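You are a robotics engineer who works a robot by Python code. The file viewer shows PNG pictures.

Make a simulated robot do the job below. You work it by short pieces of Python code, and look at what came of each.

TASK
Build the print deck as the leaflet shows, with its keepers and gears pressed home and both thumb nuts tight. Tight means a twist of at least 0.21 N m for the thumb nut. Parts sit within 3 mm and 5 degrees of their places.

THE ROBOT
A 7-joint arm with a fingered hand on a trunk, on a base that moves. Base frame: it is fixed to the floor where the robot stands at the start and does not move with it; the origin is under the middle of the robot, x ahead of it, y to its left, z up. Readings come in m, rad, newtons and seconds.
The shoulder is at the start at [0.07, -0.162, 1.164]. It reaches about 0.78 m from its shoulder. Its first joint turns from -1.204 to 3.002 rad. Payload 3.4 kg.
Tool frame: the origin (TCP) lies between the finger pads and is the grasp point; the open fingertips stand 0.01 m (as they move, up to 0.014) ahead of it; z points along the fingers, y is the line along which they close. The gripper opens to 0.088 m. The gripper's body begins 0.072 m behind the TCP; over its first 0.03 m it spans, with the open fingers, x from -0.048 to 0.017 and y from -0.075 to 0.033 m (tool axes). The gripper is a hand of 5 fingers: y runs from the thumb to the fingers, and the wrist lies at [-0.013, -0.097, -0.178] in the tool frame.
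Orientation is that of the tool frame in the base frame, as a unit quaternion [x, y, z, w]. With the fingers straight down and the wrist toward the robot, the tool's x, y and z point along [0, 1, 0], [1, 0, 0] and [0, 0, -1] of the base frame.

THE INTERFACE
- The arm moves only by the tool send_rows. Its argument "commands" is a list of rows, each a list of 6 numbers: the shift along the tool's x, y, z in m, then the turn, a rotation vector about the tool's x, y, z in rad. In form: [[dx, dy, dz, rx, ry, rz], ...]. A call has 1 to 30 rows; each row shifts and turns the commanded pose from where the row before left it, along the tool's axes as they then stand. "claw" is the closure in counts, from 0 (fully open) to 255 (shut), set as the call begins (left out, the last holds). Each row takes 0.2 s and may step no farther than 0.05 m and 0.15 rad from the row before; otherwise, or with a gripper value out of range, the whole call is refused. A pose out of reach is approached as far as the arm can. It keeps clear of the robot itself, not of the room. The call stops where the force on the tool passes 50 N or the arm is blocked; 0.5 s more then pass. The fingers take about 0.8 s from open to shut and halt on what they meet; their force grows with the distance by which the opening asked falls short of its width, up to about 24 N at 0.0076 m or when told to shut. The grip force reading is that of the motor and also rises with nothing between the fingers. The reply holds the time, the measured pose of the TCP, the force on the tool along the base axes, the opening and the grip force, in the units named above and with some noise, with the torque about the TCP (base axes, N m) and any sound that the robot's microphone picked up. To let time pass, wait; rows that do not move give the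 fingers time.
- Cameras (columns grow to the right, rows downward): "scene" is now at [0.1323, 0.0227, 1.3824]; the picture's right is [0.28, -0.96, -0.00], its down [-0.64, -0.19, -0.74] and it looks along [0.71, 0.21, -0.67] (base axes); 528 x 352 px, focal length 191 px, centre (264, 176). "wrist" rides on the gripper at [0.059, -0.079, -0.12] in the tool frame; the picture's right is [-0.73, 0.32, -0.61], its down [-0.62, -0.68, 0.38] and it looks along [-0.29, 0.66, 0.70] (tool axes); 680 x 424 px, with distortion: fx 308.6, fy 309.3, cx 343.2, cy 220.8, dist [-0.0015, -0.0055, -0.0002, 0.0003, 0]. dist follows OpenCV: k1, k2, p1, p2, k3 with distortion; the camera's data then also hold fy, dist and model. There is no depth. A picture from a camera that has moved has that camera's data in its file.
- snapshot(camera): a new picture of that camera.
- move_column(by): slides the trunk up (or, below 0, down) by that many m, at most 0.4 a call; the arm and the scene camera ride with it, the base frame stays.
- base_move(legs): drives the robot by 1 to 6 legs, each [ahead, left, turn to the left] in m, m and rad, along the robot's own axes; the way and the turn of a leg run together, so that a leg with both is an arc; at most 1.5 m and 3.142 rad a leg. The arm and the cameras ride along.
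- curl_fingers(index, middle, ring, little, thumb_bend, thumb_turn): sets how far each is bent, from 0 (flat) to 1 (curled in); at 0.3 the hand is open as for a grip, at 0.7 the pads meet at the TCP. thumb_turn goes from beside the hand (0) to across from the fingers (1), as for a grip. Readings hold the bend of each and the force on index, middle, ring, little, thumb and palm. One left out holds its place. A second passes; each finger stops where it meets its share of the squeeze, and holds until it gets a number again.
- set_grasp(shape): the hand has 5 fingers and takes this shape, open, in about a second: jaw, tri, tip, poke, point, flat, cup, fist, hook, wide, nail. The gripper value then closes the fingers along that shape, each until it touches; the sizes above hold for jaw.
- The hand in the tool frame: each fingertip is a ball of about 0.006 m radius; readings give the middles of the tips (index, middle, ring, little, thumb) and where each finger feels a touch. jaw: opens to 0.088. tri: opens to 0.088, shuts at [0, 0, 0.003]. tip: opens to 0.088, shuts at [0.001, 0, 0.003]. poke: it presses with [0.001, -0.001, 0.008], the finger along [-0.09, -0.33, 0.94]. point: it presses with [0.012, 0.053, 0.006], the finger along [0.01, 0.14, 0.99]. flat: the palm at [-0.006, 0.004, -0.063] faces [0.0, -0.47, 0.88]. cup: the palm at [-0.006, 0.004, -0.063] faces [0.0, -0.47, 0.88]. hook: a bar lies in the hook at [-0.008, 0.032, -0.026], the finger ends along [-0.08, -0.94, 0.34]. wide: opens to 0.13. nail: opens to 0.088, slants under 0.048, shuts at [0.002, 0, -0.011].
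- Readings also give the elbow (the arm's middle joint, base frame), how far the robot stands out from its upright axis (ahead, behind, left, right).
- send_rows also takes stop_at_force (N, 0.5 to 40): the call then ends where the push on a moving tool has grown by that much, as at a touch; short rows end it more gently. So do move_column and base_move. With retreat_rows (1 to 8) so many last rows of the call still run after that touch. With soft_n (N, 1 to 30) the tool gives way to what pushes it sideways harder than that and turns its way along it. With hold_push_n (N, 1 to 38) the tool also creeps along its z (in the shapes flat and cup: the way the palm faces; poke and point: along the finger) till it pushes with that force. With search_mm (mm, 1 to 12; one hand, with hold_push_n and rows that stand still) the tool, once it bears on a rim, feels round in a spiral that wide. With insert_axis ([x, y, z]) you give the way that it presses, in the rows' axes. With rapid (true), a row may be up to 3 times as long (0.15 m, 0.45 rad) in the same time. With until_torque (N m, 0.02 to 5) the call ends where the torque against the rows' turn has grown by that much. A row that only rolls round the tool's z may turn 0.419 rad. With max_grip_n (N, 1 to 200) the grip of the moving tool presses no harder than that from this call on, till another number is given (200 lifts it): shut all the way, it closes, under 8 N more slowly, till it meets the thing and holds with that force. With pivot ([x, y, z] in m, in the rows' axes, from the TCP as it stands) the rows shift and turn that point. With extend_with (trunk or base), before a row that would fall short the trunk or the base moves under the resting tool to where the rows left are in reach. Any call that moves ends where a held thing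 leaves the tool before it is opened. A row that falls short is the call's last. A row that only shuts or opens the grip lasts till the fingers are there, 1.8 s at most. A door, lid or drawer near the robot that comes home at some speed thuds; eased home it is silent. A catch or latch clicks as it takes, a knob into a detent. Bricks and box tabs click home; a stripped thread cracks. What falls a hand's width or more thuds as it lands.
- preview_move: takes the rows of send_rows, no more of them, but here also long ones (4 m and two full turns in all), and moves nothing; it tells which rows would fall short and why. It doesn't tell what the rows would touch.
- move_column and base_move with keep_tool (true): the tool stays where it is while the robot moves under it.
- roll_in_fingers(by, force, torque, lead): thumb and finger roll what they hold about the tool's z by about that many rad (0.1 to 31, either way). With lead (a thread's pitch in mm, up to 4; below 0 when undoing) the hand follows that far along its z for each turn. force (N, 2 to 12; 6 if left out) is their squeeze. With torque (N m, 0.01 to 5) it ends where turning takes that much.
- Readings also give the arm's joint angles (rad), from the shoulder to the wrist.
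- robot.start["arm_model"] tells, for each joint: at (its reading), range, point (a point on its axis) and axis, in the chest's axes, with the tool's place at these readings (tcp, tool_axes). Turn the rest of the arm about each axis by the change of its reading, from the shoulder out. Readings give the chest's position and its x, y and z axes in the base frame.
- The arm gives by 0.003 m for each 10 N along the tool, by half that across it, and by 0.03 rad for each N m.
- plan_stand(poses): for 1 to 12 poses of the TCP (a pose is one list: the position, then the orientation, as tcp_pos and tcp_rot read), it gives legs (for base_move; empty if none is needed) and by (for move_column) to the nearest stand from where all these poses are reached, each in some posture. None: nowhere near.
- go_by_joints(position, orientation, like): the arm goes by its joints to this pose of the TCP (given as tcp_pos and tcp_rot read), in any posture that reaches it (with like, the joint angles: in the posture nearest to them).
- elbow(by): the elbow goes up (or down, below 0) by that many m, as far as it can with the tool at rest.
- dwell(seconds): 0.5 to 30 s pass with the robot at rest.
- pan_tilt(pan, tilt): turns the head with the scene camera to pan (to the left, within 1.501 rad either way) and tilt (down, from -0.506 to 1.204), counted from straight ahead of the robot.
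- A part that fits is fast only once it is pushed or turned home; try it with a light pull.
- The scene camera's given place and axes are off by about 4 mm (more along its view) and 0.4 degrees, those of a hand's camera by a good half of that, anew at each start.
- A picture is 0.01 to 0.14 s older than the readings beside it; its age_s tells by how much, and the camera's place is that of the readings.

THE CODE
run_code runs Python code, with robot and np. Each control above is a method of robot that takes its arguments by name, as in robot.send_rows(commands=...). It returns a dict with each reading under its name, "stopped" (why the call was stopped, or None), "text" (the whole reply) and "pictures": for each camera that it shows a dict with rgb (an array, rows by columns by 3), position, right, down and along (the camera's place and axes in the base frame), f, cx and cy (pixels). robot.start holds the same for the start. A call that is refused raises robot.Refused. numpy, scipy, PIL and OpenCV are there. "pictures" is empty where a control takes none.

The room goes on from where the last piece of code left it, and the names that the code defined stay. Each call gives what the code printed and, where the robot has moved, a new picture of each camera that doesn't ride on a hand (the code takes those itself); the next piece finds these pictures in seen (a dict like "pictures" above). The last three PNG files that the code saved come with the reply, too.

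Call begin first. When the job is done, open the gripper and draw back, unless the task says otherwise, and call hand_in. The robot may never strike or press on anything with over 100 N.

Request:
begin()

```text
The code runs in /workdir/runs/start0.
clock: 0.0
tcp_pos: [0.4524, 0.0583, 1.1216]
tcp_rot: [0.707, 0.707, 0.001, 0.0]
contact_force: [-0.2, -0.2, -1.1]
torque: [-0.03, -0.01, 0.02]
gripper_width: 0.0878
finger_force: 0.0
shape: jaw
bend: [0.3, 0.3, 0.3, 0.3, 0.3, 0.97]
finger forces: [0.0, 0.1, 0.1, 0.0, 0.0, 0.1]
fingertips: [[0.005, 0.0493, 0.0022], [-0.0087, 0.0502, 0.0032], [-0.0232, 0.05, -0.0005], [-0.0357, 0.0479, -0.0163], [0.0, -0.0501, 0.002]]
joint angles: [2.175, 0.255, -1.745, 1.906, 1.47, -1.41, 1.667]
elbow: [0.3245, -0.2128, 1.333]
trunk travel left (down, up): [-0.65, 0.29]
robot x, y, heading: [0.0007, 0.0016, -0.003]
stands out: [0.517, 0.261, 0.261, 0.269]
chest position: [0.0016, -0.0018, 1.1643]
chest axes: [[1.0, 0.0, -0.0008], [0.0, 1.0, 0.0008], [0.0008, -0.0008, 1.0]]
head pan, tilt: [0.286, 0.731]
at 0 s; pictures: scene
```

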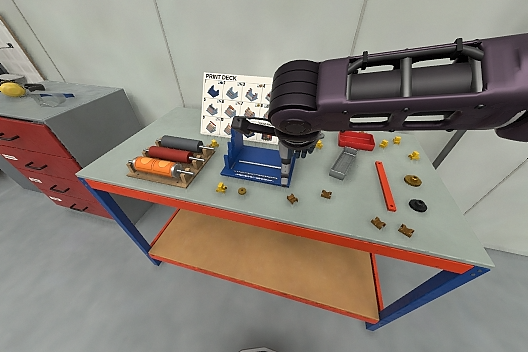

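```python
import json
from PIL import Image
print({k:(v if k!='pictures' else None) for k,v in robot.start.items()})
r=robot.snapshot(camera='wrist')
print({k:v for k,v in r['pictures']['wrist'].items() if k!='rgb'})
Image.fromarray(r['pictures']['wrist']['rgb']).resize((1360,848),Image.LANCZOS).save('w.png')
r=robot.snapshot(camera='scene')
Image.fromarray(r['pictures']['scene']['rgb']).resize((1584,1056),Image.LANCZOS).save('s.png')
```

```text
{'stopped': None, 'text': 'clock: 0.0\ntcp_pos: [0.4524, 0.0583, 1.1216]\ntcp_rot: [0.707, 0.707, 0.001, 0.0]\ncontact_force: [-0.2, -0.2, -1.1]\ntorque: [-0.03, -0.01, 0.02]\ngripper_width: 0.0878\nfinger_force: 0.0\nshape: jaw\nbend: [0.3, 0.3, 0.3, 0.3, 0.3, 0.97]\nfinger forces: [0.0, 0.1, 0.1, 0.0, 0.0, 0.1]\nfingertips: [[0.005, 0.0493, 0.0022], [-0.0087, 0.0502, 0.0032], [-0.0232, 0.05, -0.0005], [-0.0357, 0.0479, -0.0163], [0.0, -0.0501, 0.002]]\njoint angles: [2.175, 0.255, -1.745, 1.906, 1.47, -1.41, 1.667]\nelbow: [0.3245, -0.2128, 1.333]\ntrunk travel left (down, up): [-0.65, 0.29]\nrobot x, y, heading: [0.0007, 0.0016, -0.003]\nstands out: [0.517, 0.261, 0.261, 0.269]\nchest position: [0.0016, -0.0018, 1.1643]\nchest axes: [[1.0, 0.0, -0.0008], [0.0, 1.0, 0.0008], [0.0008, -0.0008, 1.0]]\nhead pan, tilt: [0.286, 0.731]', 'clock': 0.0, 'tcp_pos': [0.4524, 0.0583, 1.1216], 'tcp_rot': [0.707, 0.707, 0.001, 0.0], 'contact_force': [-0.2, -0.2, -1.1], 'torque': [-0.03, -0.01, 0.02], 'gripper_width': 0.0878, 'finger_force': 0.0, 'shape': 'jaw', 'bend': [0.3, 0.3, 0.3, 0.3, 0.3, 0.97], 'finger forces': [0.0, 0.1, 0.1, 0.0, 0.0, 0.1], 'fingertips': [[0.005, 0.0493, 0.0022], [-0.0087, 0.0502, 0.0032], [-0.0232, 0.05, -0.0005], [-0.0357, 0.0479, -0.0163], [0.0, -0.0501, 0.002]], 'joint angles': [2.175, 0.255, -1.745, 1.906, 1.47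, -1.41, 1.667], 'elbow': [0.3245, -0.2128, 1.333], 'trunk travel left (down, up)': [-0.65, 0.29], 'robot x, y, heading': [0.0007, 0.0016, -0.003], 'stands out': [0.517, 0.261, 0.261, 0.269], 'chest position': [0.0016, -0.0018, 1.1643], 'chest axes': [[1.0, 0.0, -0.0008], [0.0, 1.0, 0.0008], [0.0008, -0.0008, 1.0]], 'head pan, tilt': [0.286, 0.731], 'pictures': None, 'arm_model': {'at': [2.17398, 0.25395, -1.74515, 1.9066, 1.46939, -1.41005, 1.66627], 'range': [[-1.15192, 2.96706], [-0.40143, 2.56563], [-2.56563, 2.56563], [0.03491, 2.51327], [-2.86234, 2.86234], [-1.41372, 1.41372], [-3.00197, 3.00197]], 'point': [[0.0691, -0.0941, 0.0001], [0.0691, -0.1607, 0.0002], [0.1429, -0.1839, 0.0512], [0.3238, -0.211, 0.17], [0.35, -0.1267, 0.1694], [0.3541, 0.0477, 0.1367], [0.3872, 0.0477, 0.0928]], 'axis': [[0.0, -1.0, 0.0008], [0.5679, -0.0007, -0.8231], [0.7967, -0.2508, 0.5499], [-0.5234, 0.1686, 0.8352], [0.0227, 0.9826, -0.1841], [0.7944, 0.0941, 0.6], [0.6027, -0.0005, -0.7979]], 'slides': [False, False, False, False, False, False, False], 'tcp': [0.4512, 0.0603, -0.041], 'tool_axes': [[0.0013, 1.0, 0.0004], [1.0, -0.0013, 0.0012], [0.0012, 0.0004, -1.0]]}}
{'position': array([0.3753, 0.1187, 1.2431]), 'right': array([ 0.3231, -0.7277,  0.6049]), 'down': array([-0.6824, -0.622 , -0.3838]), 'along': array([ 0.6557, -0.2888, -0.6976]), 'f': 308.6, 'cx': 343.2, 'cy': 220.8, 'fy': 309.3, 'dist': array([-0.0015, -0.0055, -0.0002,  0.0003,  0.    ]), 'model': 'radial', 'age_s': 0.041}
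at 0 s; pictures: w.png, s.png
```

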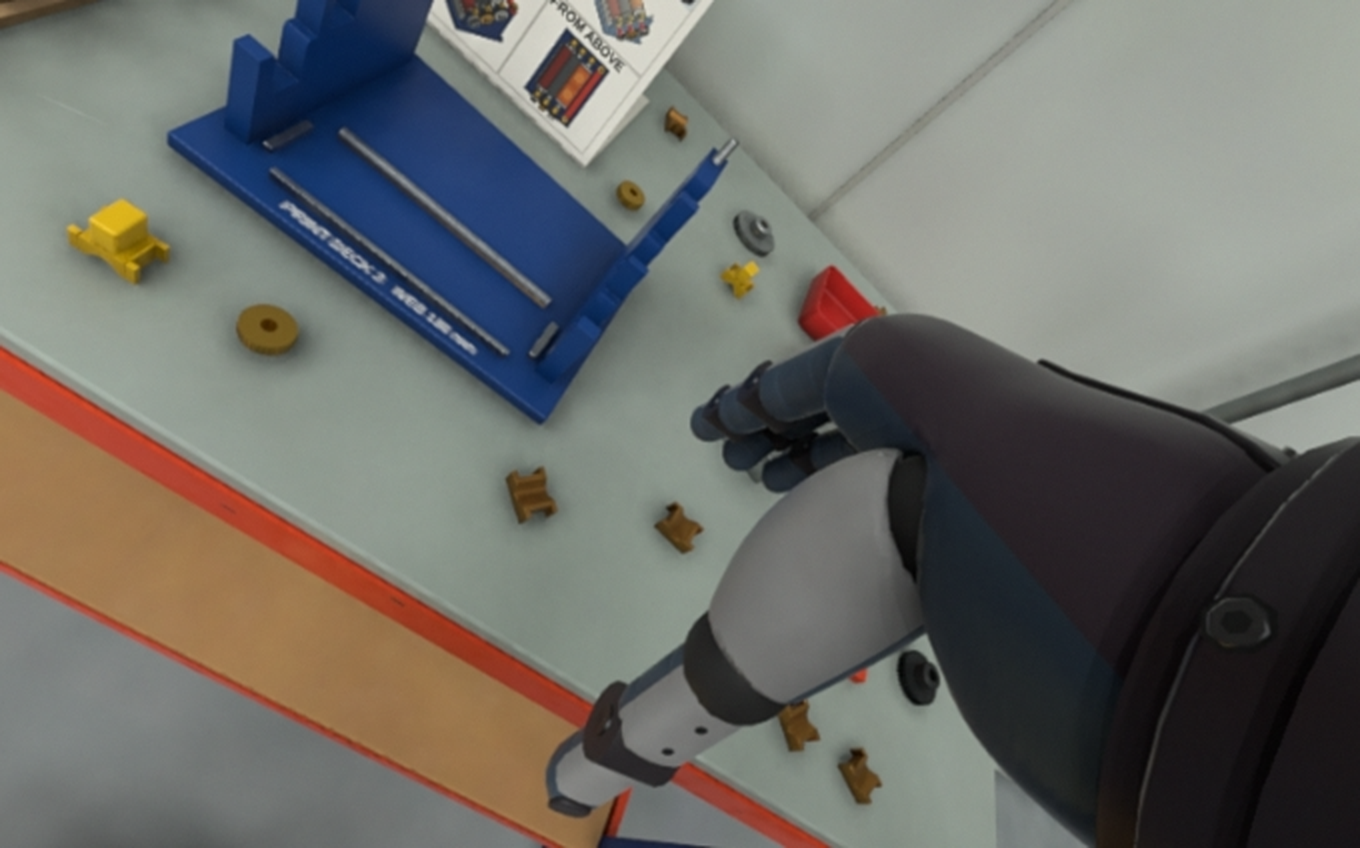

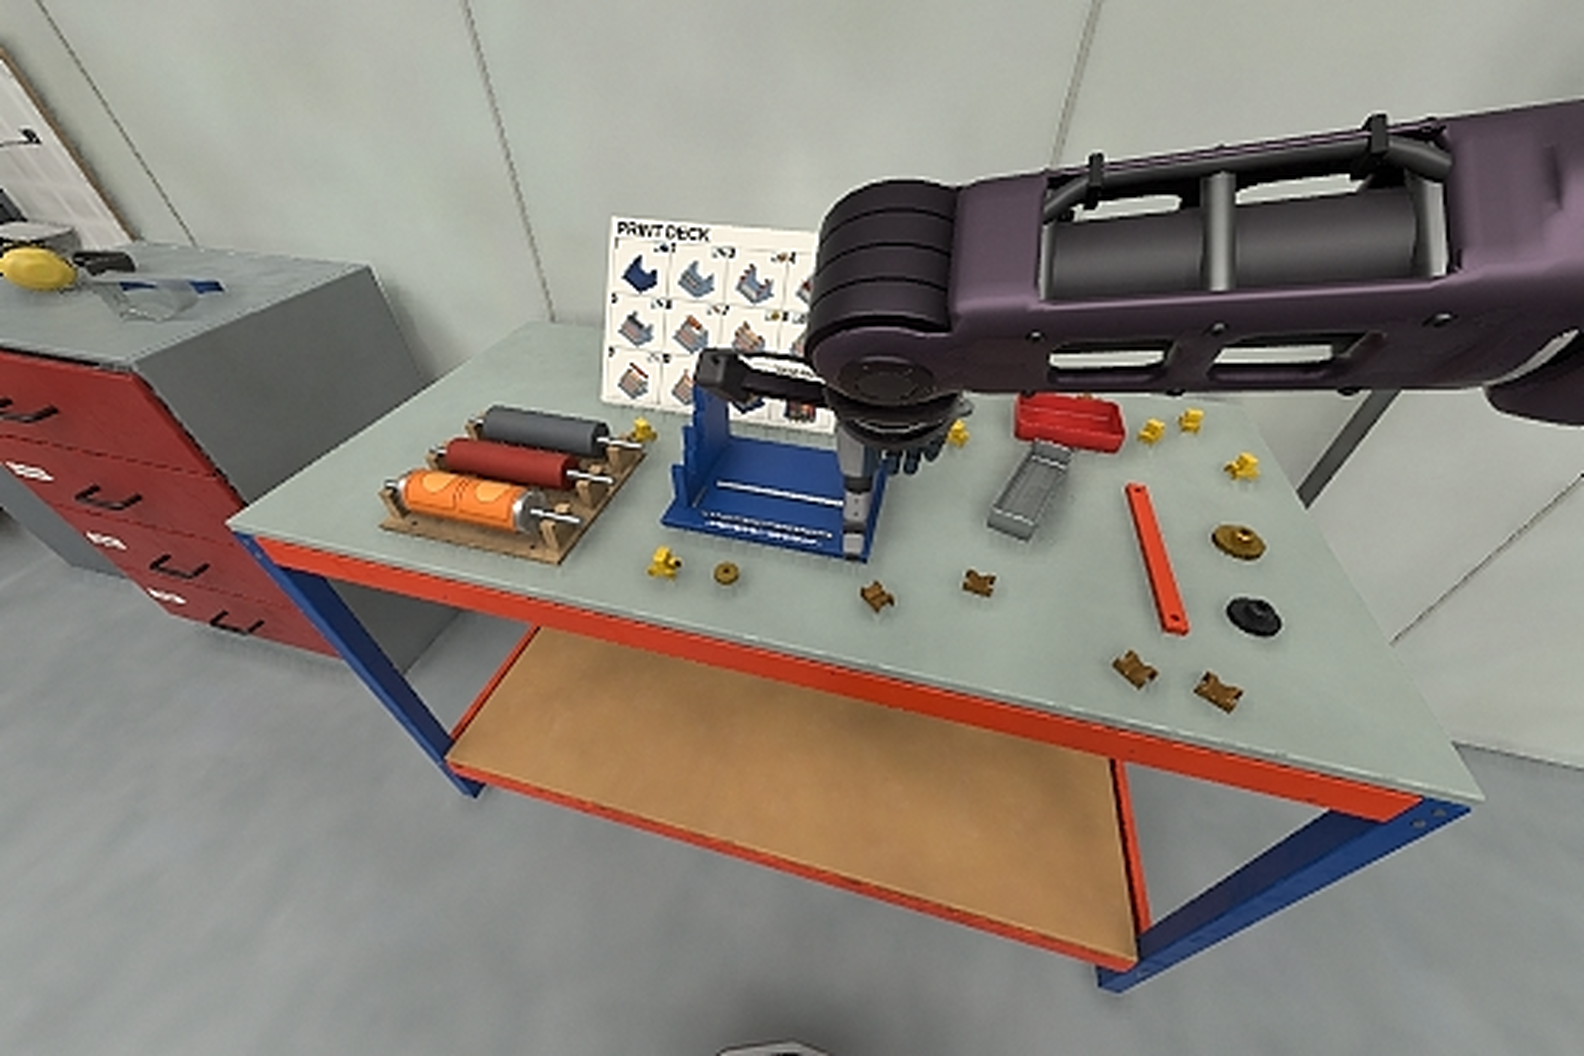

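```python
src = r'''
import numpy as np, cv2, time
from PIL import Image, ImageDraw
from scipy.spatial.transform import Rotation as Rot
np.set_printoptions(precision=4, suppress=True, linewidth=160)
class S: pass
def unit(v):
    v=np.array(v,float); return v/np.linalg.norm(v)
def ray(p,u,v):
    x=(u-p['cx'])/p['f']; y=(v-p['cy'])/p.get('fy',p['f'])
    if 'dist' in p and p['dist'] is not None:
        K=np.array([[p['f'],0,p['cx']],[0,p.get('fy',p['f']),p['cy']],[0,0,1]])
        x,y=cv2.undistortPoints(np.array([[[u,v]]],float),K,np.array(p['dist'],float))[0,0]
    d=np.array(p['right'])*x+np.array(p['down'])*y+np.array(p['along'])
    return np.array(p['position'],float),unit(d)
def onz(p,u,v,z):
    o,d=ray(p,u,v); return o+d*(z-o[2])/d[2]
def onplane(p,u,v,p0,n):
    o,d=ray(p,u,v); n=np.array(n,float); return o+d*np.dot(np.array(p0)-o,n)/np.dot(d,n)
def proj(p,X):
    X=np.atleast_2d(np.array(X,float))-np.array(p['position'])
    z=X@np.array(p['along']); x=X@np.array(p['right'])/z; y=X@np.array(p['down'])/z
    if 'dist' in p and p['dist'] is not None:
        k1,k2,p1,p2,k3=p['dist']; r2=x*x+y*y; rad=1+k1*r2+k2*r2*r2+k3*r2**3
        x,y=x*rad+2*p1*x*y+p2*(r2+2*x*x), y*rad+p1*(r2+2*y*y)+2*p2*x*y
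    out=np.stack([p['f']*x+p['cx'],p.get('fy',p['f'])*y+p['cy']],1)
    return out[0] if len(out)==1 else out
def tri(obs):
    A=np.zeros((3,3)); b=np.zeros(3)
    for p,u,v in obs:
        o,d=ray(p,u,v); M=np.eye(3)-np.outer(d,d); A+=M; b+=M@o
    X=np.linalg.solve(A,b)
    res=[np.linalg.norm(proj(p,X)-[u,v]) for p,u,v in obs]
    return X,np.round(res,1)
'''
open('h1.py','w').write(src); exec(src)
pw=robot.snapshot(camera='wrist')['pictures']['wrist']; ps=robot.snapshot(camera='scene')['pictures']['scene']
def W(u,v): return (pw,(u+.5)/2-.5,(v+.5)/2-.5)
def Sc(u,v): return (ps,(u+.5)/3-.5,(v+.5)/3-.5)
for n,a,b in [('nut',(267,326),(726,572)),('b1',(531,494),(876,597)),('b2',(679,527),(978,583)),('b3',(798,726),(1134,668)),('b4',(859,776),(1218,691)),('blk',(918,677),(1253,616)),('corner',(168,140),(662,522)),('corner2',(543,421),(866,561))]:
    print(n,tri([W(*a),Sc(*b)]))
```

```text
nut (array([0.5709, 0.2338, 0.8818]), array([2.4, 0.6]))
b1 (array([0.589 , 0.0547, 0.8756]), array([1.3, 0.5]))
b2 (array([ 0.6454, -0.0579,  0.8748]), array([0.6, 0.2]))
b3 (array([ 0.5672, -0.2198,  0.8752]), array([0.5, 0.2]))
b4 (array([ 0.5657, -0.3002,  0.8699]), array([0.4, 0.2]))
blk (array([ 0.6878, -0.3639,  0.8688]), array([0.6, 0.3]))
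corner (array([0.6275, 0.3445, 0.8852]), array([3.9, 0.9]))
corner2 (array([0.6387, 0.0769, 0.8809]), array([1.1, 0.4]))
at 0 s; pictures: none, as the robot has not moved
```

```python
src2 = r'''
last=S(); last.r=robot.start
def upd(r):
    if r is not None and 'tcp_pos' in r: last.r=r
    return r
def pose():
    return np.array(last.r['tcp_pos'],float), Rot.from_quat(last.r['tcp_rot']).as_matrix()
def brief(r,tag=''):
    s=f"{tag} t={r.get('clock')} p={r.get('tcp_pos')} F={r.get('contact_force')} T={r.get('torque')} w={r.get('gripper_width')} ff={r.get('finger forces')} stop={r.get('stopped')}"
    print(s)
    known=('clock','tcp_pos','tcp_rot','contact_force','torque','gripper_width','finger_force','shape','bend','finger forces','fingertips','joint angles','elbow','trunk travel','robot x','stands out','chest','head pan')
    for l in r['text'].split('\n'):
        if not l.startswith(known): print('   >',l)
def mkrows(p0,R0,p1,R1,step=0.04,rstep=0.12,n=None):
    dp=np.array(p1)-p0; rv=Rot.from_matrix(R0.T@R1).as_rotvec()
    if n is None: n=max(1,int(np.ceil(max(np.linalg.norm(dp)/step,np.linalg.norm(rv)/rstep))))
    rows=[]; R=R0.copy()
    for i in range(n):
        rows.append([float(a) for a in list(R.T@dp/n)+list(rv/n)])
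        R=R@Rot.from_rotvec(rv/n).as_matrix()
    return rows
RD=np.array([[0,1,0],[1,0,0],[0,0,-1.]])
def Rz(a): return Rot.from_rotvec([0,0,np.radians(a)]).as_matrix()
def Ry(a): return Rot.from_rotvec([0,np.radians(a),0]).as_matrix()
def Rx(a): return Rot.from_rotvec([np.radians(a),0,0]).as_matrix()
def quat(R): return [float(a) for a in Rot.from_matrix(R).as_quat()]
def snap(cam='wrist',name=None,scale=2,crop=None):
    p=robot.snapshot(camera=cam)['pictures'][cam]
    if name: show(p,name,scale,crop)
    return p
def show(p,name,scale=2,crop=None):
    im=Image.fromarray(p['rgb'])
    if crop: im=im.crop(crop)
    im=im.resize((int(im.width*scale),int(im.height*scale)),Image.BICUBIC); im.save(name)
CAMP=np.array([0.059,-0.079,-0.12])
'''
open('h2.py','w').write(src2); exec(src2)
p0,R0=pose()
CAMP=R0.T@(pw['position']-p0); CAMR=R0.T@np.stack([pw['right'],pw['down'],pw['along']],1)
print(CAMP,CAMR)
def s3(u,v,z=0.868): return onz(ps,(u+.5)/3-.5,(v+.5)/3-.5,z)
for n,a in [('leafBL',(603,403)),('tFL',(228,521)),('tFR',(1483,797)),('tBL',(528,322)),('rack',(560,560)),('rack2',(380,525)),('tray',(1070,440)),('pan',(1030,500))]: print(n,s3(*a))
print('leafBR',onz(pw,585/2,165/2,0.87))
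o,d=ray(ps,613/3,217/3); print(o+d*(0.98-o[0])/d[0])
r=robot.preview_move(commands=[[0,0.05,0,0,0,0]]); print(r['text'])
```

```text
[ 0.0606 -0.0769 -0.1215] [[-0.7268 -0.6225 -0.2898]
 [ 0.324  -0.6829  0.6547]
 [-0.6055  0.382   0.6981]]
leafBL [0.9092 0.6033 0.868 ]
tFL [0.4816 0.9295 0.868 ]
tFR [ 0.5136 -0.4986  0.868 ]
tBL [1.1831 0.952  0.868 ]
rack [0.5431 0.4514 0.868 ]
rack2 [0.5332 0.7236 0.868 ]
tray [ 1.0154 -0.1852  0.868 ]
pan [ 0.836 -0.121  0.868]
leafBR [0.9169 0.1838 0.87  ]
[0.98   0.5549 1.1522]
every row is in reach
fingertips at the last pose, as now bent (base frame): [[0.551, 0.064, 1.12], [0.552, 0.05, 1.119], [0.552, 0.036, 1.122], [0.55, 0.023, 1.138], [0.452, 0.059, 1.121]]
at 0 s; pictures: scene
```

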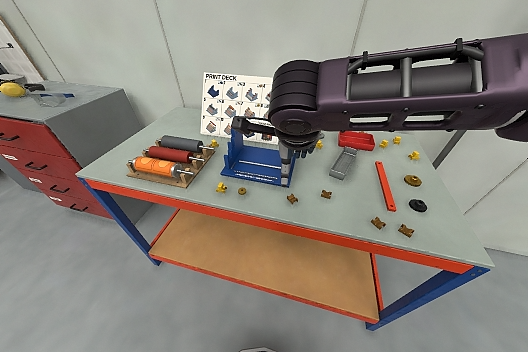

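```python
r=upd(robot.move_column(by=0.12)); brief(r)
r=upd(robot.base_move(legs=[[0.14,0.35,0]])); brief(r); print(r['text'])
for i in range(5):
    r=robot.snapshot(camera='wrist'); print(r.get('tcp_pos'),r.get('tcp_rot'),r['pictures']['wrist']['position'],r.get('robot x, y, heading'))
snap('wrist','w.png')
```

```text
t=2.1 p=[0.4546, 0.0586, 1.2411] F=[-0.4, -0.1, -0.3] T=[-0.01, 0.0, 0.03] w=0.0878 ff=[0.0, 0.0, 0.0, 0.0, 0.1, 0.1] stop=None
 t=4.9 p=[0.5926, 0.4046, 1.2422] F=[-0.2, -0.2, 0.0] T=[0.02, 0.01, 0.01] w=0.0878 ff=[0.0, 0.1, 0.0, 0.0, 0.0, 0.0] stop=None
clock: 4.9
tcp_pos: [0.5926, 0.4046, 1.2422]
tcp_rot: [0.708, 0.706, 0.0, -0.001]
contact_force: [-0.2, -0.2, 0.0]
torque: [0.02, 0.01, 0.01]
gripper_width: 0.0878
finger_force: 0.0
shape: jaw
bend: [0.3, 0.3, 0.3, 0.3, 0.3, 0.97]
finger forces: [0.0, 0.1, 0.0, 0.0, 0.0, 0.0]
fingertips: [[0.005, 0.0493, 0.0022], [-0.0087, 0.0502, 0.0032], [-0.0232, 0.05, -0.0005], [-0.0357, 0.0479, -0.0163], [0.0, -0.0501, 0.002]]
joint angles: [2.173, 0.255, -1.745, 1.906, 1.47, -1.41, 1.665]
elbow: [0.463, 0.1339, 1.4506]
trunk travel left (down, up): [-0.77, 0.17]
robot x, y, heading: [0.14, 0.3485, -0.0]
stands out: [0.517, 0.261, 0.261, 0.268]
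chest position: [0.1402, 0.3438, 1.2846]
chest axes: [[1.0, -0.0013, -0.001], [0.0013, 1.0, 0.0003], [0.001, -0.0003, 1.0]]
head pan, tilt: [0.286, 0.731]
None None [0.5133 0.4634 1.363 ] None
None None [0.5133 0.4634 1.363 ] None
None None [0.5133 0.4634 1.363 ] None
None None [0.5133 0.4634 1.363 ] None
None None [0.5133 0.4634 1.363 ] None
at 5 s; pictures: scene, w.png
```

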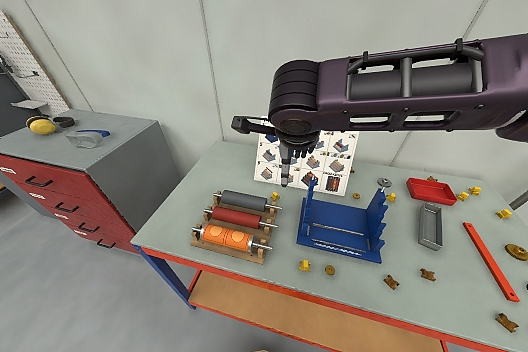

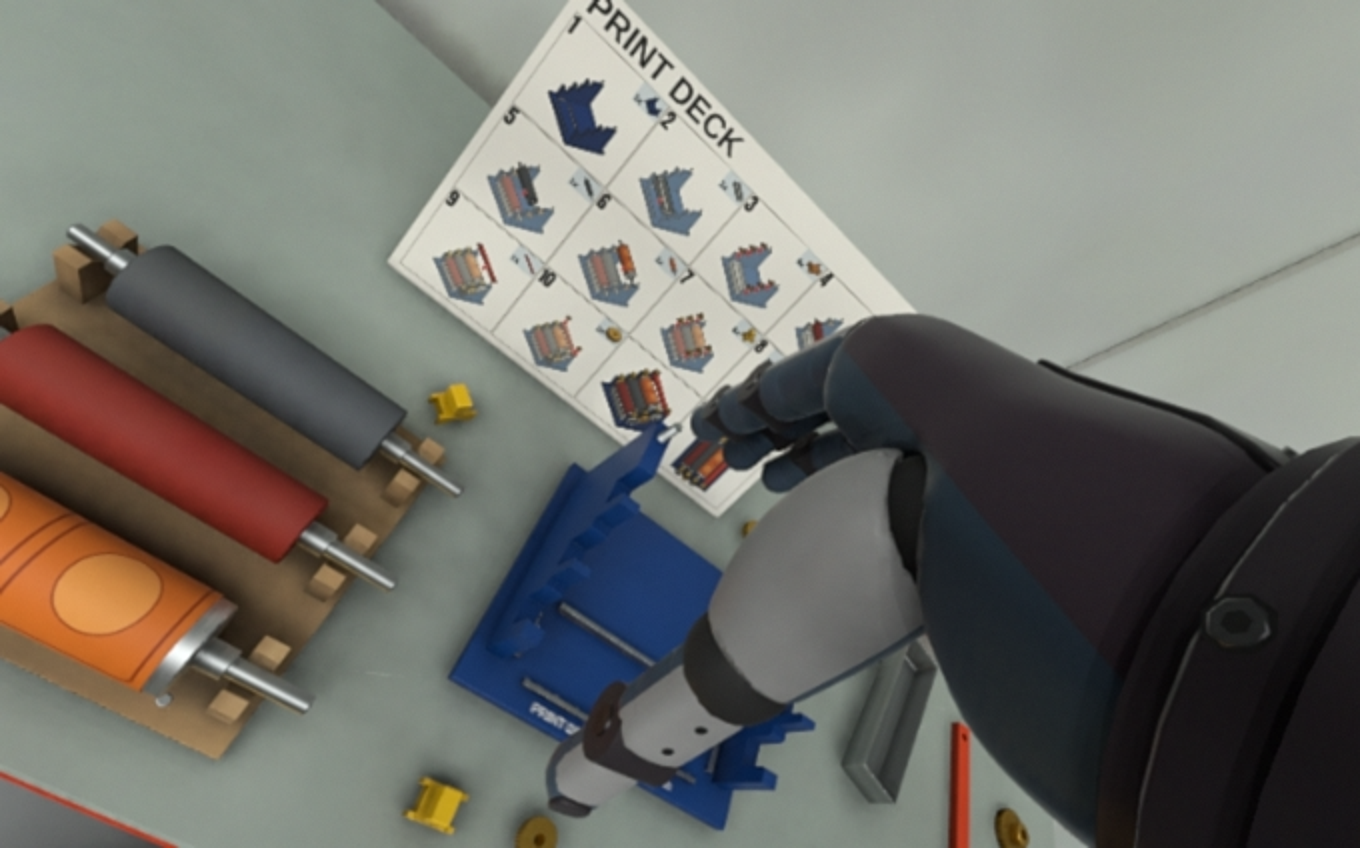

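```python
pw2=snap('wrist'); 
def W2(u,v): return (pw2,(u+.5)/2-.5,(v+.5)/2-.5)
print('BR',tri([W(585,165),W2(718,516)]))
print('BL',tri([Sc(603,403),W2(389,262)]))
ps2=snap('scene','s.png',4,(200,100,528,340))
print('cornerFL',tri([W(168,137),W2(450,678)]))
print('cornerFR',tri([W(543,421),W2(724,828)]))
print('nut',tri([W(267,326),W2(537,833)]))
```

```text
BR (array([0.9249, 0.1848, 0.8657]), array([0.6, 0.5]))
BL (array([0.9063, 0.6006, 0.8704]), array([0.1, 0.3]))
cornerFL (array([0.6379, 0.3507, 0.8714]), array([0.2, 0.2]))
cornerFR (array([0.6469, 0.074 , 0.8744]), array([1.3, 1.1]))
nut (array([0.5787, 0.235 , 0.8701]), array([0.9, 0.7]))
at 5 s; pictures: s.png
```

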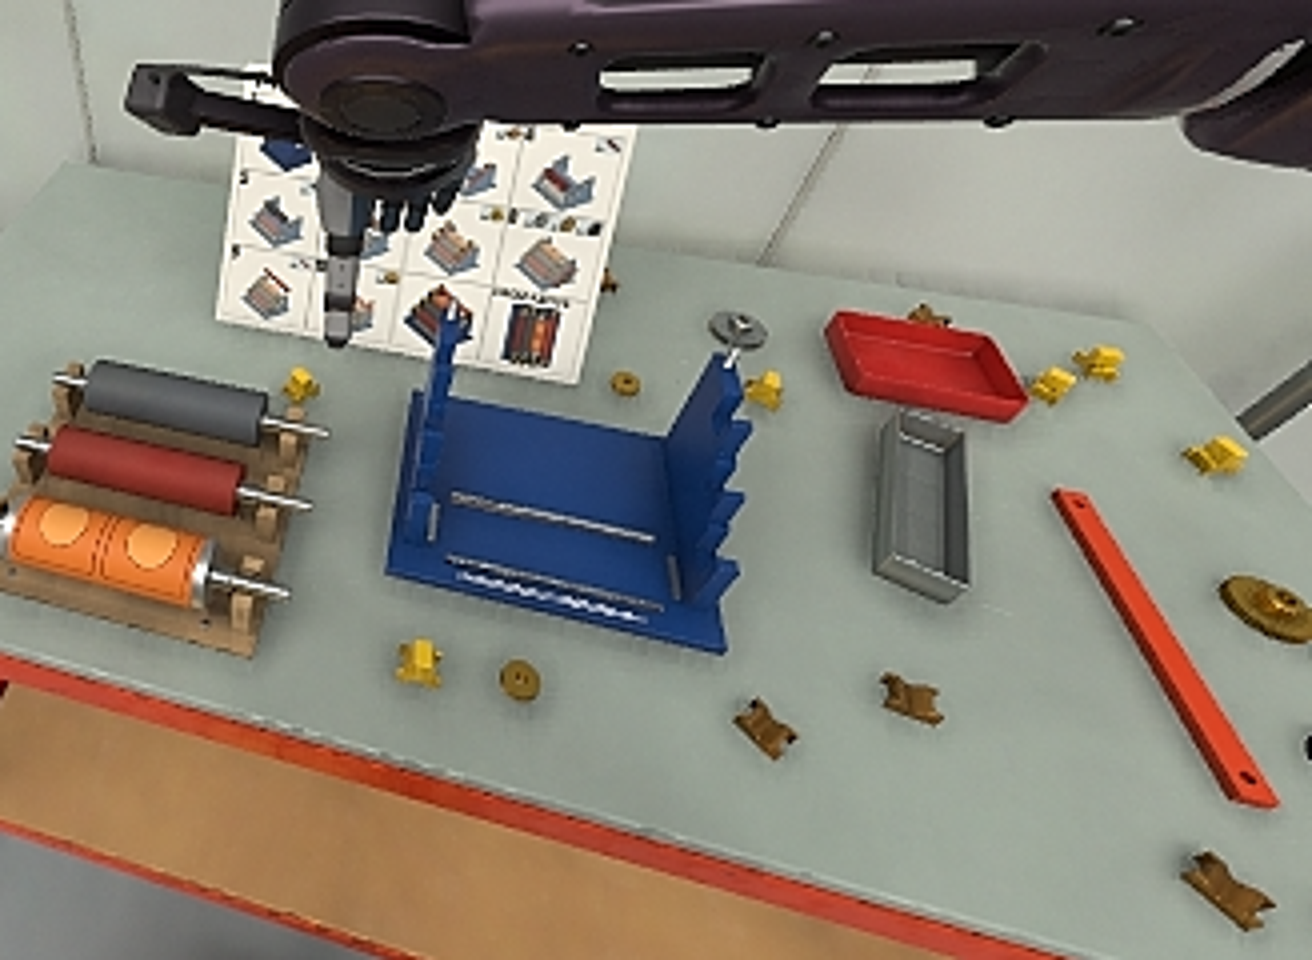

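```python
def S2(u,v): return (ps2,(u+.5)/4-.5+200,(v+.5)/4-.5+100)
print('studL',tri([W2(678,428),S2(452,308)]))
print('studR',tri([W(735,143),S2(737,348)]))
LBL=np.array([0.9063,0.6006,0.868]); LBR=np.array([0.9249,0.1848,0.867])
ex=unit(LBR-LBL); nh=np.cross(ex,[0,0,1.]); print(nh)
for a in range(0,35,5):
    up=np.cos(np.radians(a))*np.array([0,0,1.])-np.sin(np.radians(a))*nh
    print(a,proj(ps,LBL+up*0.297)*3, proj(pw2,LBL+up*0.25)*2, proj(pw2,LBL+up*0.297+ex*0.3)*2)
```

```text
studL (array([0.8193, 0.3426, 1.0386]), array([2.5, 1.1]))
studR (array([0.8455, 0.0982, 1.0265]), array([0.3, 0.1]))
[-0.999  -0.0447  0.    ]
0 [556.378  217.9016] [493.3255  30.5072] [861.9418 304.8943]
5 [566.0717 214.1791] [509.0483  22.3639] [864.3303 286.3497]
10 [575.639  212.3328] [522.3819  17.2659] [864.2228 270.9179]
15 [584.9771 212.2519] [533.385   14.9567] [861.8984 258.4878]
20 [593.9995 213.8085] [542.1646  15.1561] [857.6429 248.8919]
25 [602.636  216.8648] [548.8602  17.5768] [851.7344 241.9265]
30 [610.8316 221.2785] [553.6307  21.9381] [844.4346 237.3686]
at 5 s; pictures: none, as the robot has not moved
```

```python
src3=r'''
def move(p1,R1=None,step=0.04,rstep=0.12,quiet=False,check=True,**kw):
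    p0,R0=pose()
    if R1 is None: R1=R0
    rows=mkrows(p0,R0,np.array(p1,float),R1,step,rstep)
    if check and len(rows)<=30:
        t=robot.preview_move(commands=rows)['text']
        if not t.startswith('every row'):
            print('PREVIEW:',t); raise RuntimeError('not reachable')
    for i in range(0,len(rows),30):
        r=upd(robot.send_rows(commands=rows[i:i+30],**kw))
        if r['stopped']: break
    p,R=pose()
    if not quiet or r['stopped']:
        brief(r); print('   err mm',(p-np.array(p1))*1000,'deg',np.degrees(Rot.from_matrix(R@R1.T).as_rotvec()).round(2),'q',r['joint angles'])
    return r
def lookpose(target,R,dist,pix=(190,212)):
    dc=unit([(pix[0]-343.2)/308.6,(pix[1]-220.8)/309.3,1]); d=R@CAMR@dc
    return np.array(target)-d*dist-R@CAMP
def rect(p,o,ex,ey,w,h,ppm):
    xs,ys=np.meshgrid(np.arange(int(w*ppm))/ppm,np.arange(int(h*ppm))/ppm)
    X=np.array(o)+xs[...,None]*np.array(ex)+ys[...,None]*np.array(ey)
    uv=proj(p,X.reshape(-1,3)).reshape(xs.shape+(2,)).astype(np.float32)
    return cv2.remap(p['rgb'],uv[...,0],uv[...,1],cv2.INTER_CUBIC)
'''
open('h3.py','w').write(src3); exec(src3)
CAMP=np.array([0.0595,-0.0785,-0.1205])
a=np.radians(30); LUP=np.cos(a)*np.array([0,0,1.])-np.sin(a)*nh; LN=np.cross(ex,LUP); print(LN)
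def LP(s,t): return LBL+ex*s+LUP*t
r=upd(robot.set_grasp(shape='fist')); print(r['fingertips'])
RL=Ry(-25)@RD; print(RL)
p=lookpose(LP(0.105,0.19),RL,0.21); print(p,(p-LBL)@LN)
move(p,RL)
L1=snap('wrist','w.png')
Image.fromarray(rect(L1,LP(0,0.305),ex,-LUP,0.28,0.22,5000)).save('l.png')
```

```text
[-0.8651 -0.0399  0.5   ]
[[0.0057, -0.0055, -0.0468], [-0.0081, -0.0052, -0.0458], [-0.0213, -0.0076, -0.05], [-0.0322, -0.009, -0.0511], [0.0158, 0.0196, -0.0173]]
[[ 0.      0.9063  0.4226]
 [ 1.      0.      0.    ]
 [ 0.      0.4226 -0.9063]]
[0.962  0.4238 1.0838] 0.06678429460354962
PREVIEW: would fall short: row 9, 10, 11 (row 9: the arm is stretched; short by 0.006 m and 0.0 rad; no clear posture reaches the last pose from here; it does with the base 0.2 m ahead and 0.0 to the left; with extend_with the robot looks for a place from which the rows are in reach)
fingertips at the last pose, as now bent (base frame): [[0.936, 0.43, 1.125], [0.936, 0.417, 1.123], [0.932, 0.404, 1.126], [0.931, 0.393, 1.128], [0.971, 0.442, 1.108]]
Traceback (most recent call last):
  File "code7", line 34, in <module>
    move(p,RL)
    ~~~~^^^^^^
RuntimeError: not reachable
at 6 s; pictures: scene
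```

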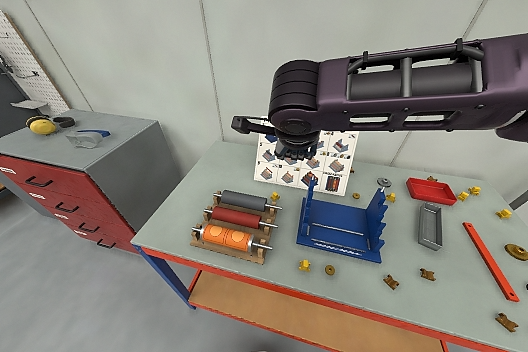

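```python
r=upd(robot.base_move(legs=[[0.06,0.17,0]])); brief(r); print(r['robot x, y, heading'])
p=lookpose(LP(0.105,0.19),RL,0.21)
move(p,RL)
L1=snap('wrist','w.png')
Image.fromarray(rect(L1,LP(0,0.305),ex,-LUP,0.28,0.22,5000)).save('l.png')
```

```text
t=8.4 p=[0.6529, 0.5703, 1.2419] F=[-0.5, 0.4, 0.8] T=[-0.02, -0.01, 0.03] w=0.0002 ff=[0.1, 0.1, 0.0, 0.0, 0.1, 0.0] stop=None
[0.1998, 0.5143, -0.012]
 t=11.6 p=[0.9628, 0.4233, 1.0835] F=[-0.6, 0.6, -0.3] T=[-0.01, 0.02, 0.0] w=0.0002 ff=[0.1, 0.0, 0.1, 0.1, 0.0, 0.0] stop=None
   > joints allow a turn about the tool's z of: [0.698, -0.349]
   err mm [ 0.8117 -0.4612 -0.3099] deg [ 0.33  0.01 -0.01] q [1.607, 0.244, -2.042, 0.89, 0.73, -0.548, 1.412]
at 12 s; pictures: scene, w.png, l.png
```

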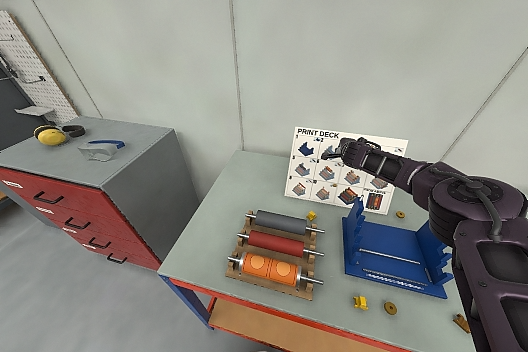

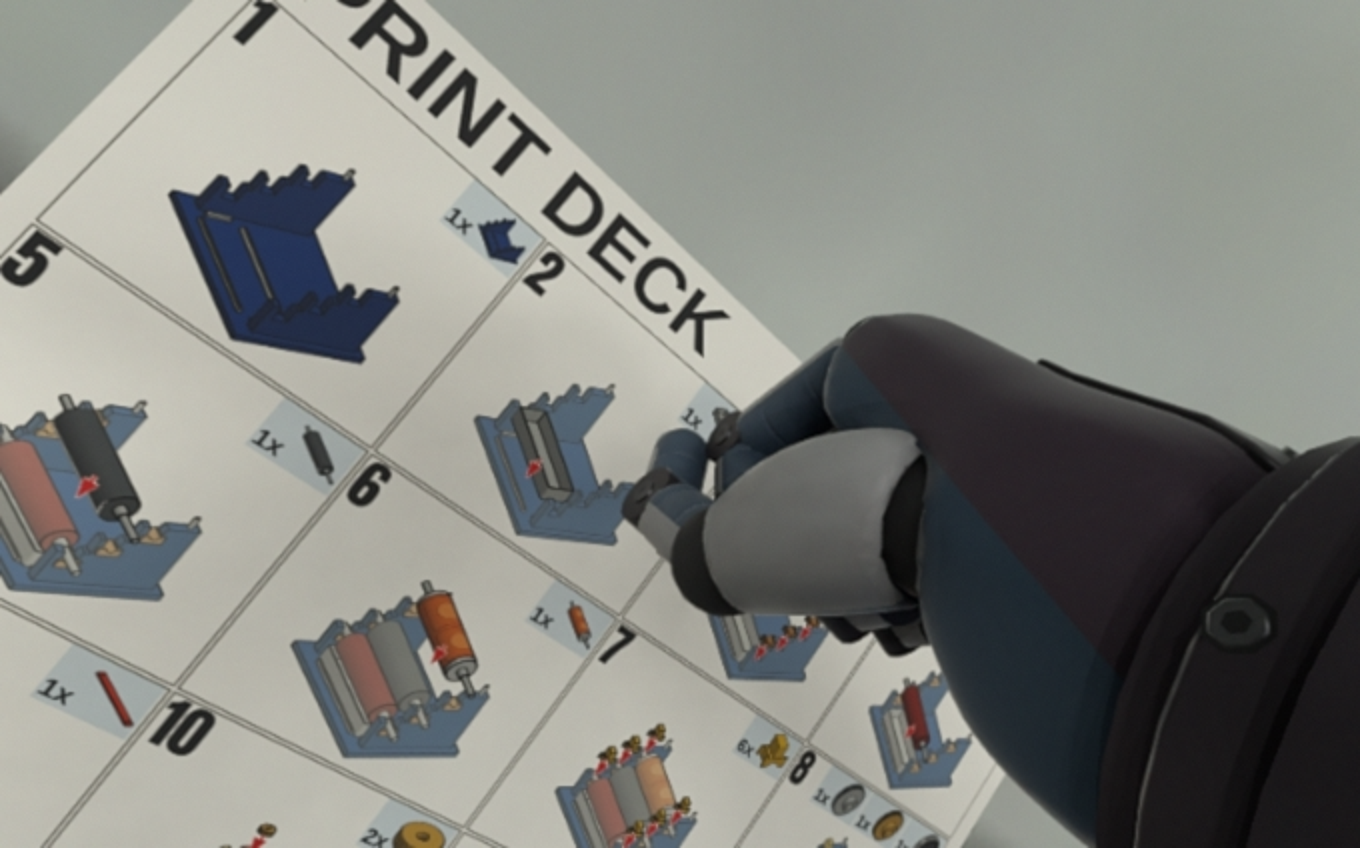

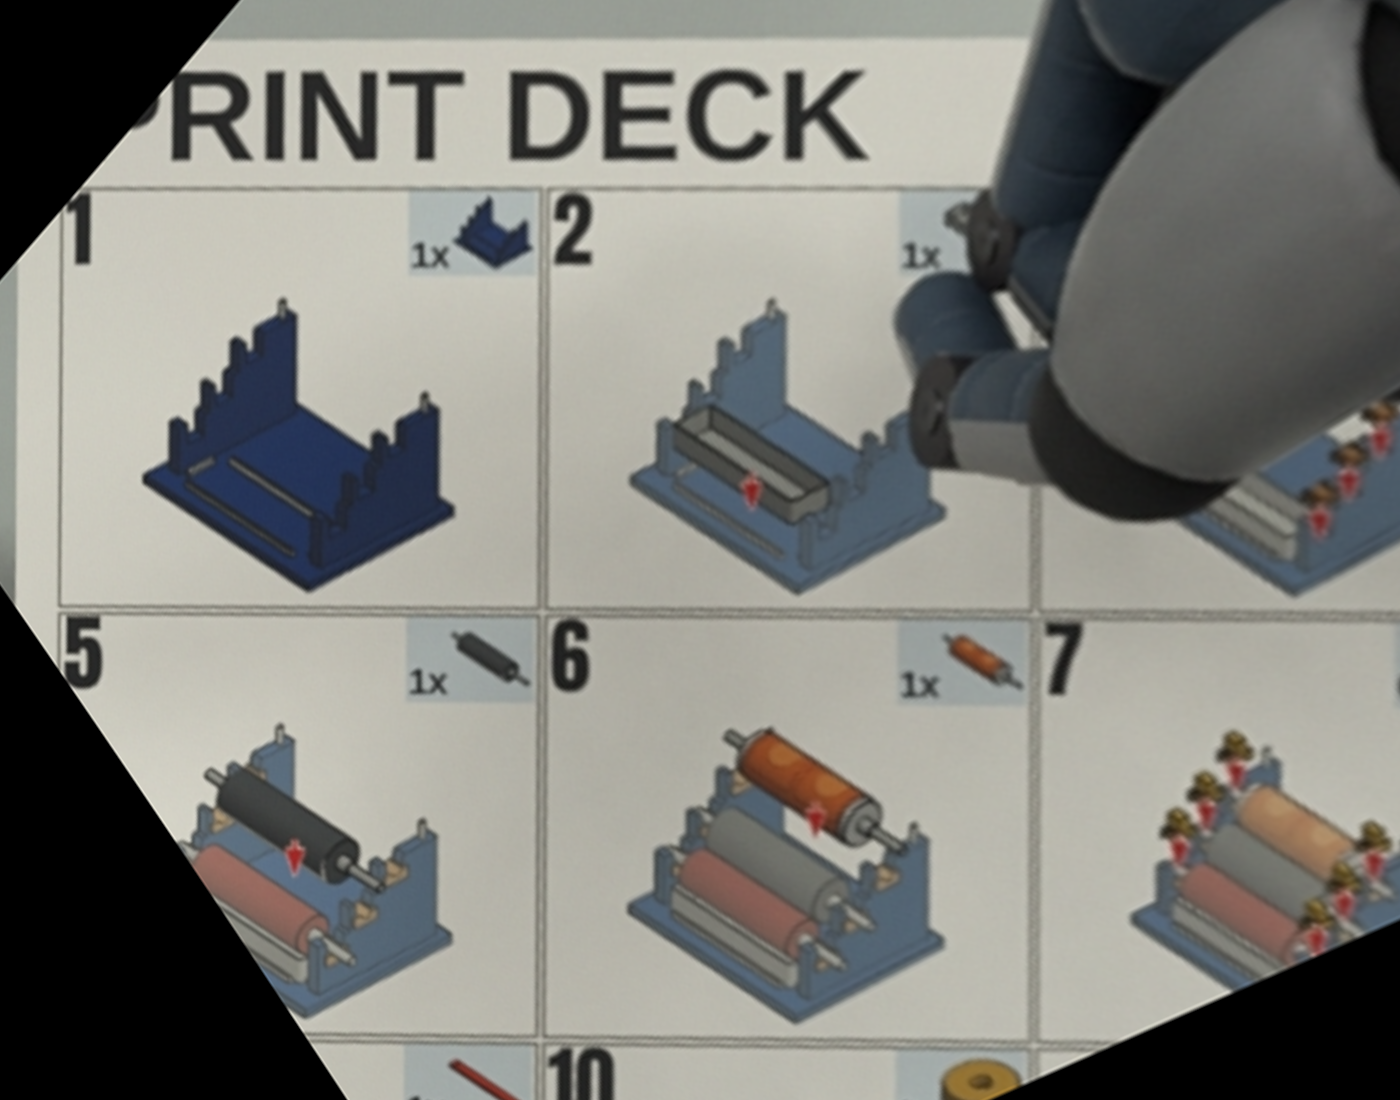

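```python
def leaf(s,t,R,dist,name,pix=(185,212),w=0.11,h=0.095,ppm=11000):
    p=lookpose(LP(s,t),R,dist,pix); print('tcp',p,'clear',(p-LBL)@LN)
    move(p,R,step=0.03,quiet=True)
    ims=[]
    for i in range(3):
        L=snap('wrist'); ims.append(rect(L,LP(s-w/2,t+h/2),ex,-LUP,w,h,ppm).astype(float))
    im=np.mean(ims,0); im=np.clip((im-20)*1.3,0,255)
    Image.fromarray(im.astype(np.uint8)).save(name); return L
L3=leaf(0.256,0.225,RL,0.18,'a.png')
L4=leaf(0.354,0.225,RL,0.18,'b.png')
RL2=Ry(-12)@RD
L8=leaf(0.354,0.14,RL2,0.18,'c.png')
```

```text
tcp [1.011  0.2743 1.0966] clear 0.03678828045134648
PREVIEW: would fall short: row 5, 6 (row 5: the arm is stretched; short by 0.012 m and 0.0 rad; no clear posture reaches the last pose from here; it does with the base 0.1 m ahead and 0.0 to the left; with extend_with the robot looks for a place from which the rows are in reach)
fingertips at the last pose, as now bent (base frame): [[0.984, 0.278, 1.14], [0.982, 0.266, 1.14], [0.978, 0.253, 1.143], [0.977, 0.243, 1.146], [1.015, 0.29, 1.119]]
Traceback (most recent call last):
  File "code9", line 10, in <module>
    L3=leaf(0.256,0.225,RL,0.18,'a.png')
  File "code9", line 4, in leaf
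    move(p,R,step=0.03,quiet=True)
    ~~~~^^^^^^^^^^^^^^^^^^^^^^^^^^
RuntimeError: not reachable
at 12 s; pictures: scene
```

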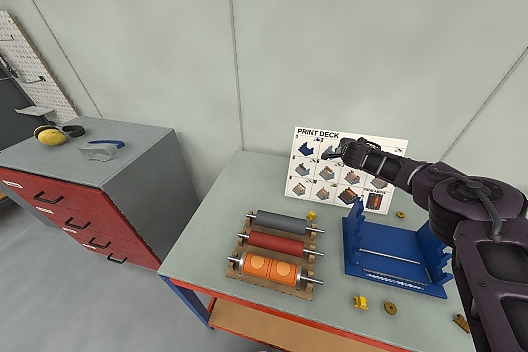

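```python
src4=r'''
AM=robot.start['arm_model']
AQ=np.array(AM['at']); AP=np.array(AM['point']); AA=np.array([unit(a) for a in AM['axis']]); ARNG=np.array(AM['range'])
AT=np.array(AM['tcp']); _u,_s,_v=np.linalg.svd(np.array(AM['tool_axes']).T); AR=_u@_v
def rotm(a,t):
    K=np.array([[0,-a[2],a[1]],[a[2],0,-a[0]],[-a[1],a[0],0]]); return np.eye(3)+np.sin(t)*K+(1-np.cos(t))*K@K
def fk(q):
    R=np.eye(3); t=np.zeros(3); pts=[]; axs=[]
    for i in range(7):
        P=R@AP[i]+t; A=R@AA[i]; pts.append(P); axs.append(A)
        Q=rotm(A,q[i]-AQ[i]); R=Q@R; t=Q@(t-P)+P
    return R@AT+t,R@AR,np.array(pts),np.array(axs)
def chest():
    return np.array(last.r['chest position']),np.array(last.r['chest axes']).T
def ik(p,R,q0,C=None,it=80,margin=0.03):
    c,CR=C if C is not None else chest()
    p=CR.T@(np.array(p)-c); R=CR.T@R; q=np.array(q0,float)
    lo=ARNG[:,0]+margin; hi=ARNG[:,1]-margin
    for k in range(it):
        P,Rr,pts,axs=fk(q); e=np.r_[p-P,0.3*Rot.from_matrix(R@Rr.T).as_rotvec()]
        if np.linalg.norm(e)<2e-4: break
        J=np.r_[np.cross(axs,P-pts).T,0.3*axs.T]
        for _ in range(3):
            dq=J.T@np.linalg.solve(J@J.T+1e-4*np.eye(6),e)
            bad=((q<=lo)&(dq<0))|((q>=hi)&(dq>0))
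            if not bad.any(): break
            J[:,bad]=0
        m=np.abs(dq).max()
        if m>0.3: dq*=0.3/m
        q=np.clip(q+dq,lo,hi)
    return q,np.linalg.norm(e)
'''
open('h4.py','w').write(src4); exec(src4)
c,CR=chest(); P,R,pts,axs=fk(last.r['joint angles']); print(CR@P+c,last.r['tcp_pos'],np.degrees(Rot.from_matrix((CR@R).T@pose()[1]).as_rotvec()))
print(fk(np.zeros(7)))
RL=Ry(-42)@RD
L3=leaf(0.256,0.225,RL,0.19,'a.png')
L4=leaf(0.354,0.225,RL,0.20,'b.png')
```

```text
[0.9609 0.4256 1.0849] [0.9628, 0.4233, 1.0835] [0.0732 0.0519 0.0055]
(array([ 0.0401, -0.1486, -0.7702]), array([[ 0.    ,  0.7992, -0.6011],
       [ 1.    , -0.0005, -0.0006],
       [-0.0008, -0.6011, -0.7992]]), array([[ 0.0691, -0.0941,  0.0001],
       [ 0.0691, -0.1607,  0.0001],
       [ 0.0693, -0.1607, -0.0925],
       [ 0.0979, -0.1609, -0.3088],
       [ 0.0694, -0.1609, -0.3923],
       [ 0.0695, -0.1611, -0.5698],
       [ 0.0696, -0.1611, -0.6248]]), array([[ 0.    , -1.    ,  0.0008],
       [-1.    , -0.    , -0.0008],
       [ 0.0008, -0.0008, -1.    ],
       [ 0.    , -1.    ,  0.0008],
       [ 0.0008, -0.0008, -1.    ],
       [-0.    , -1.    ,  0.0008],
       [ 0.0009, -0.0008, -1.    ]]))
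tcp [0.9924 0.2734 1.0931] clear 0.051065726848178436
tcp [0.9875 0.1746 1.0964] clear 0.06093012696028755
at 15 s; pictures: scene, a.png, b.png
```

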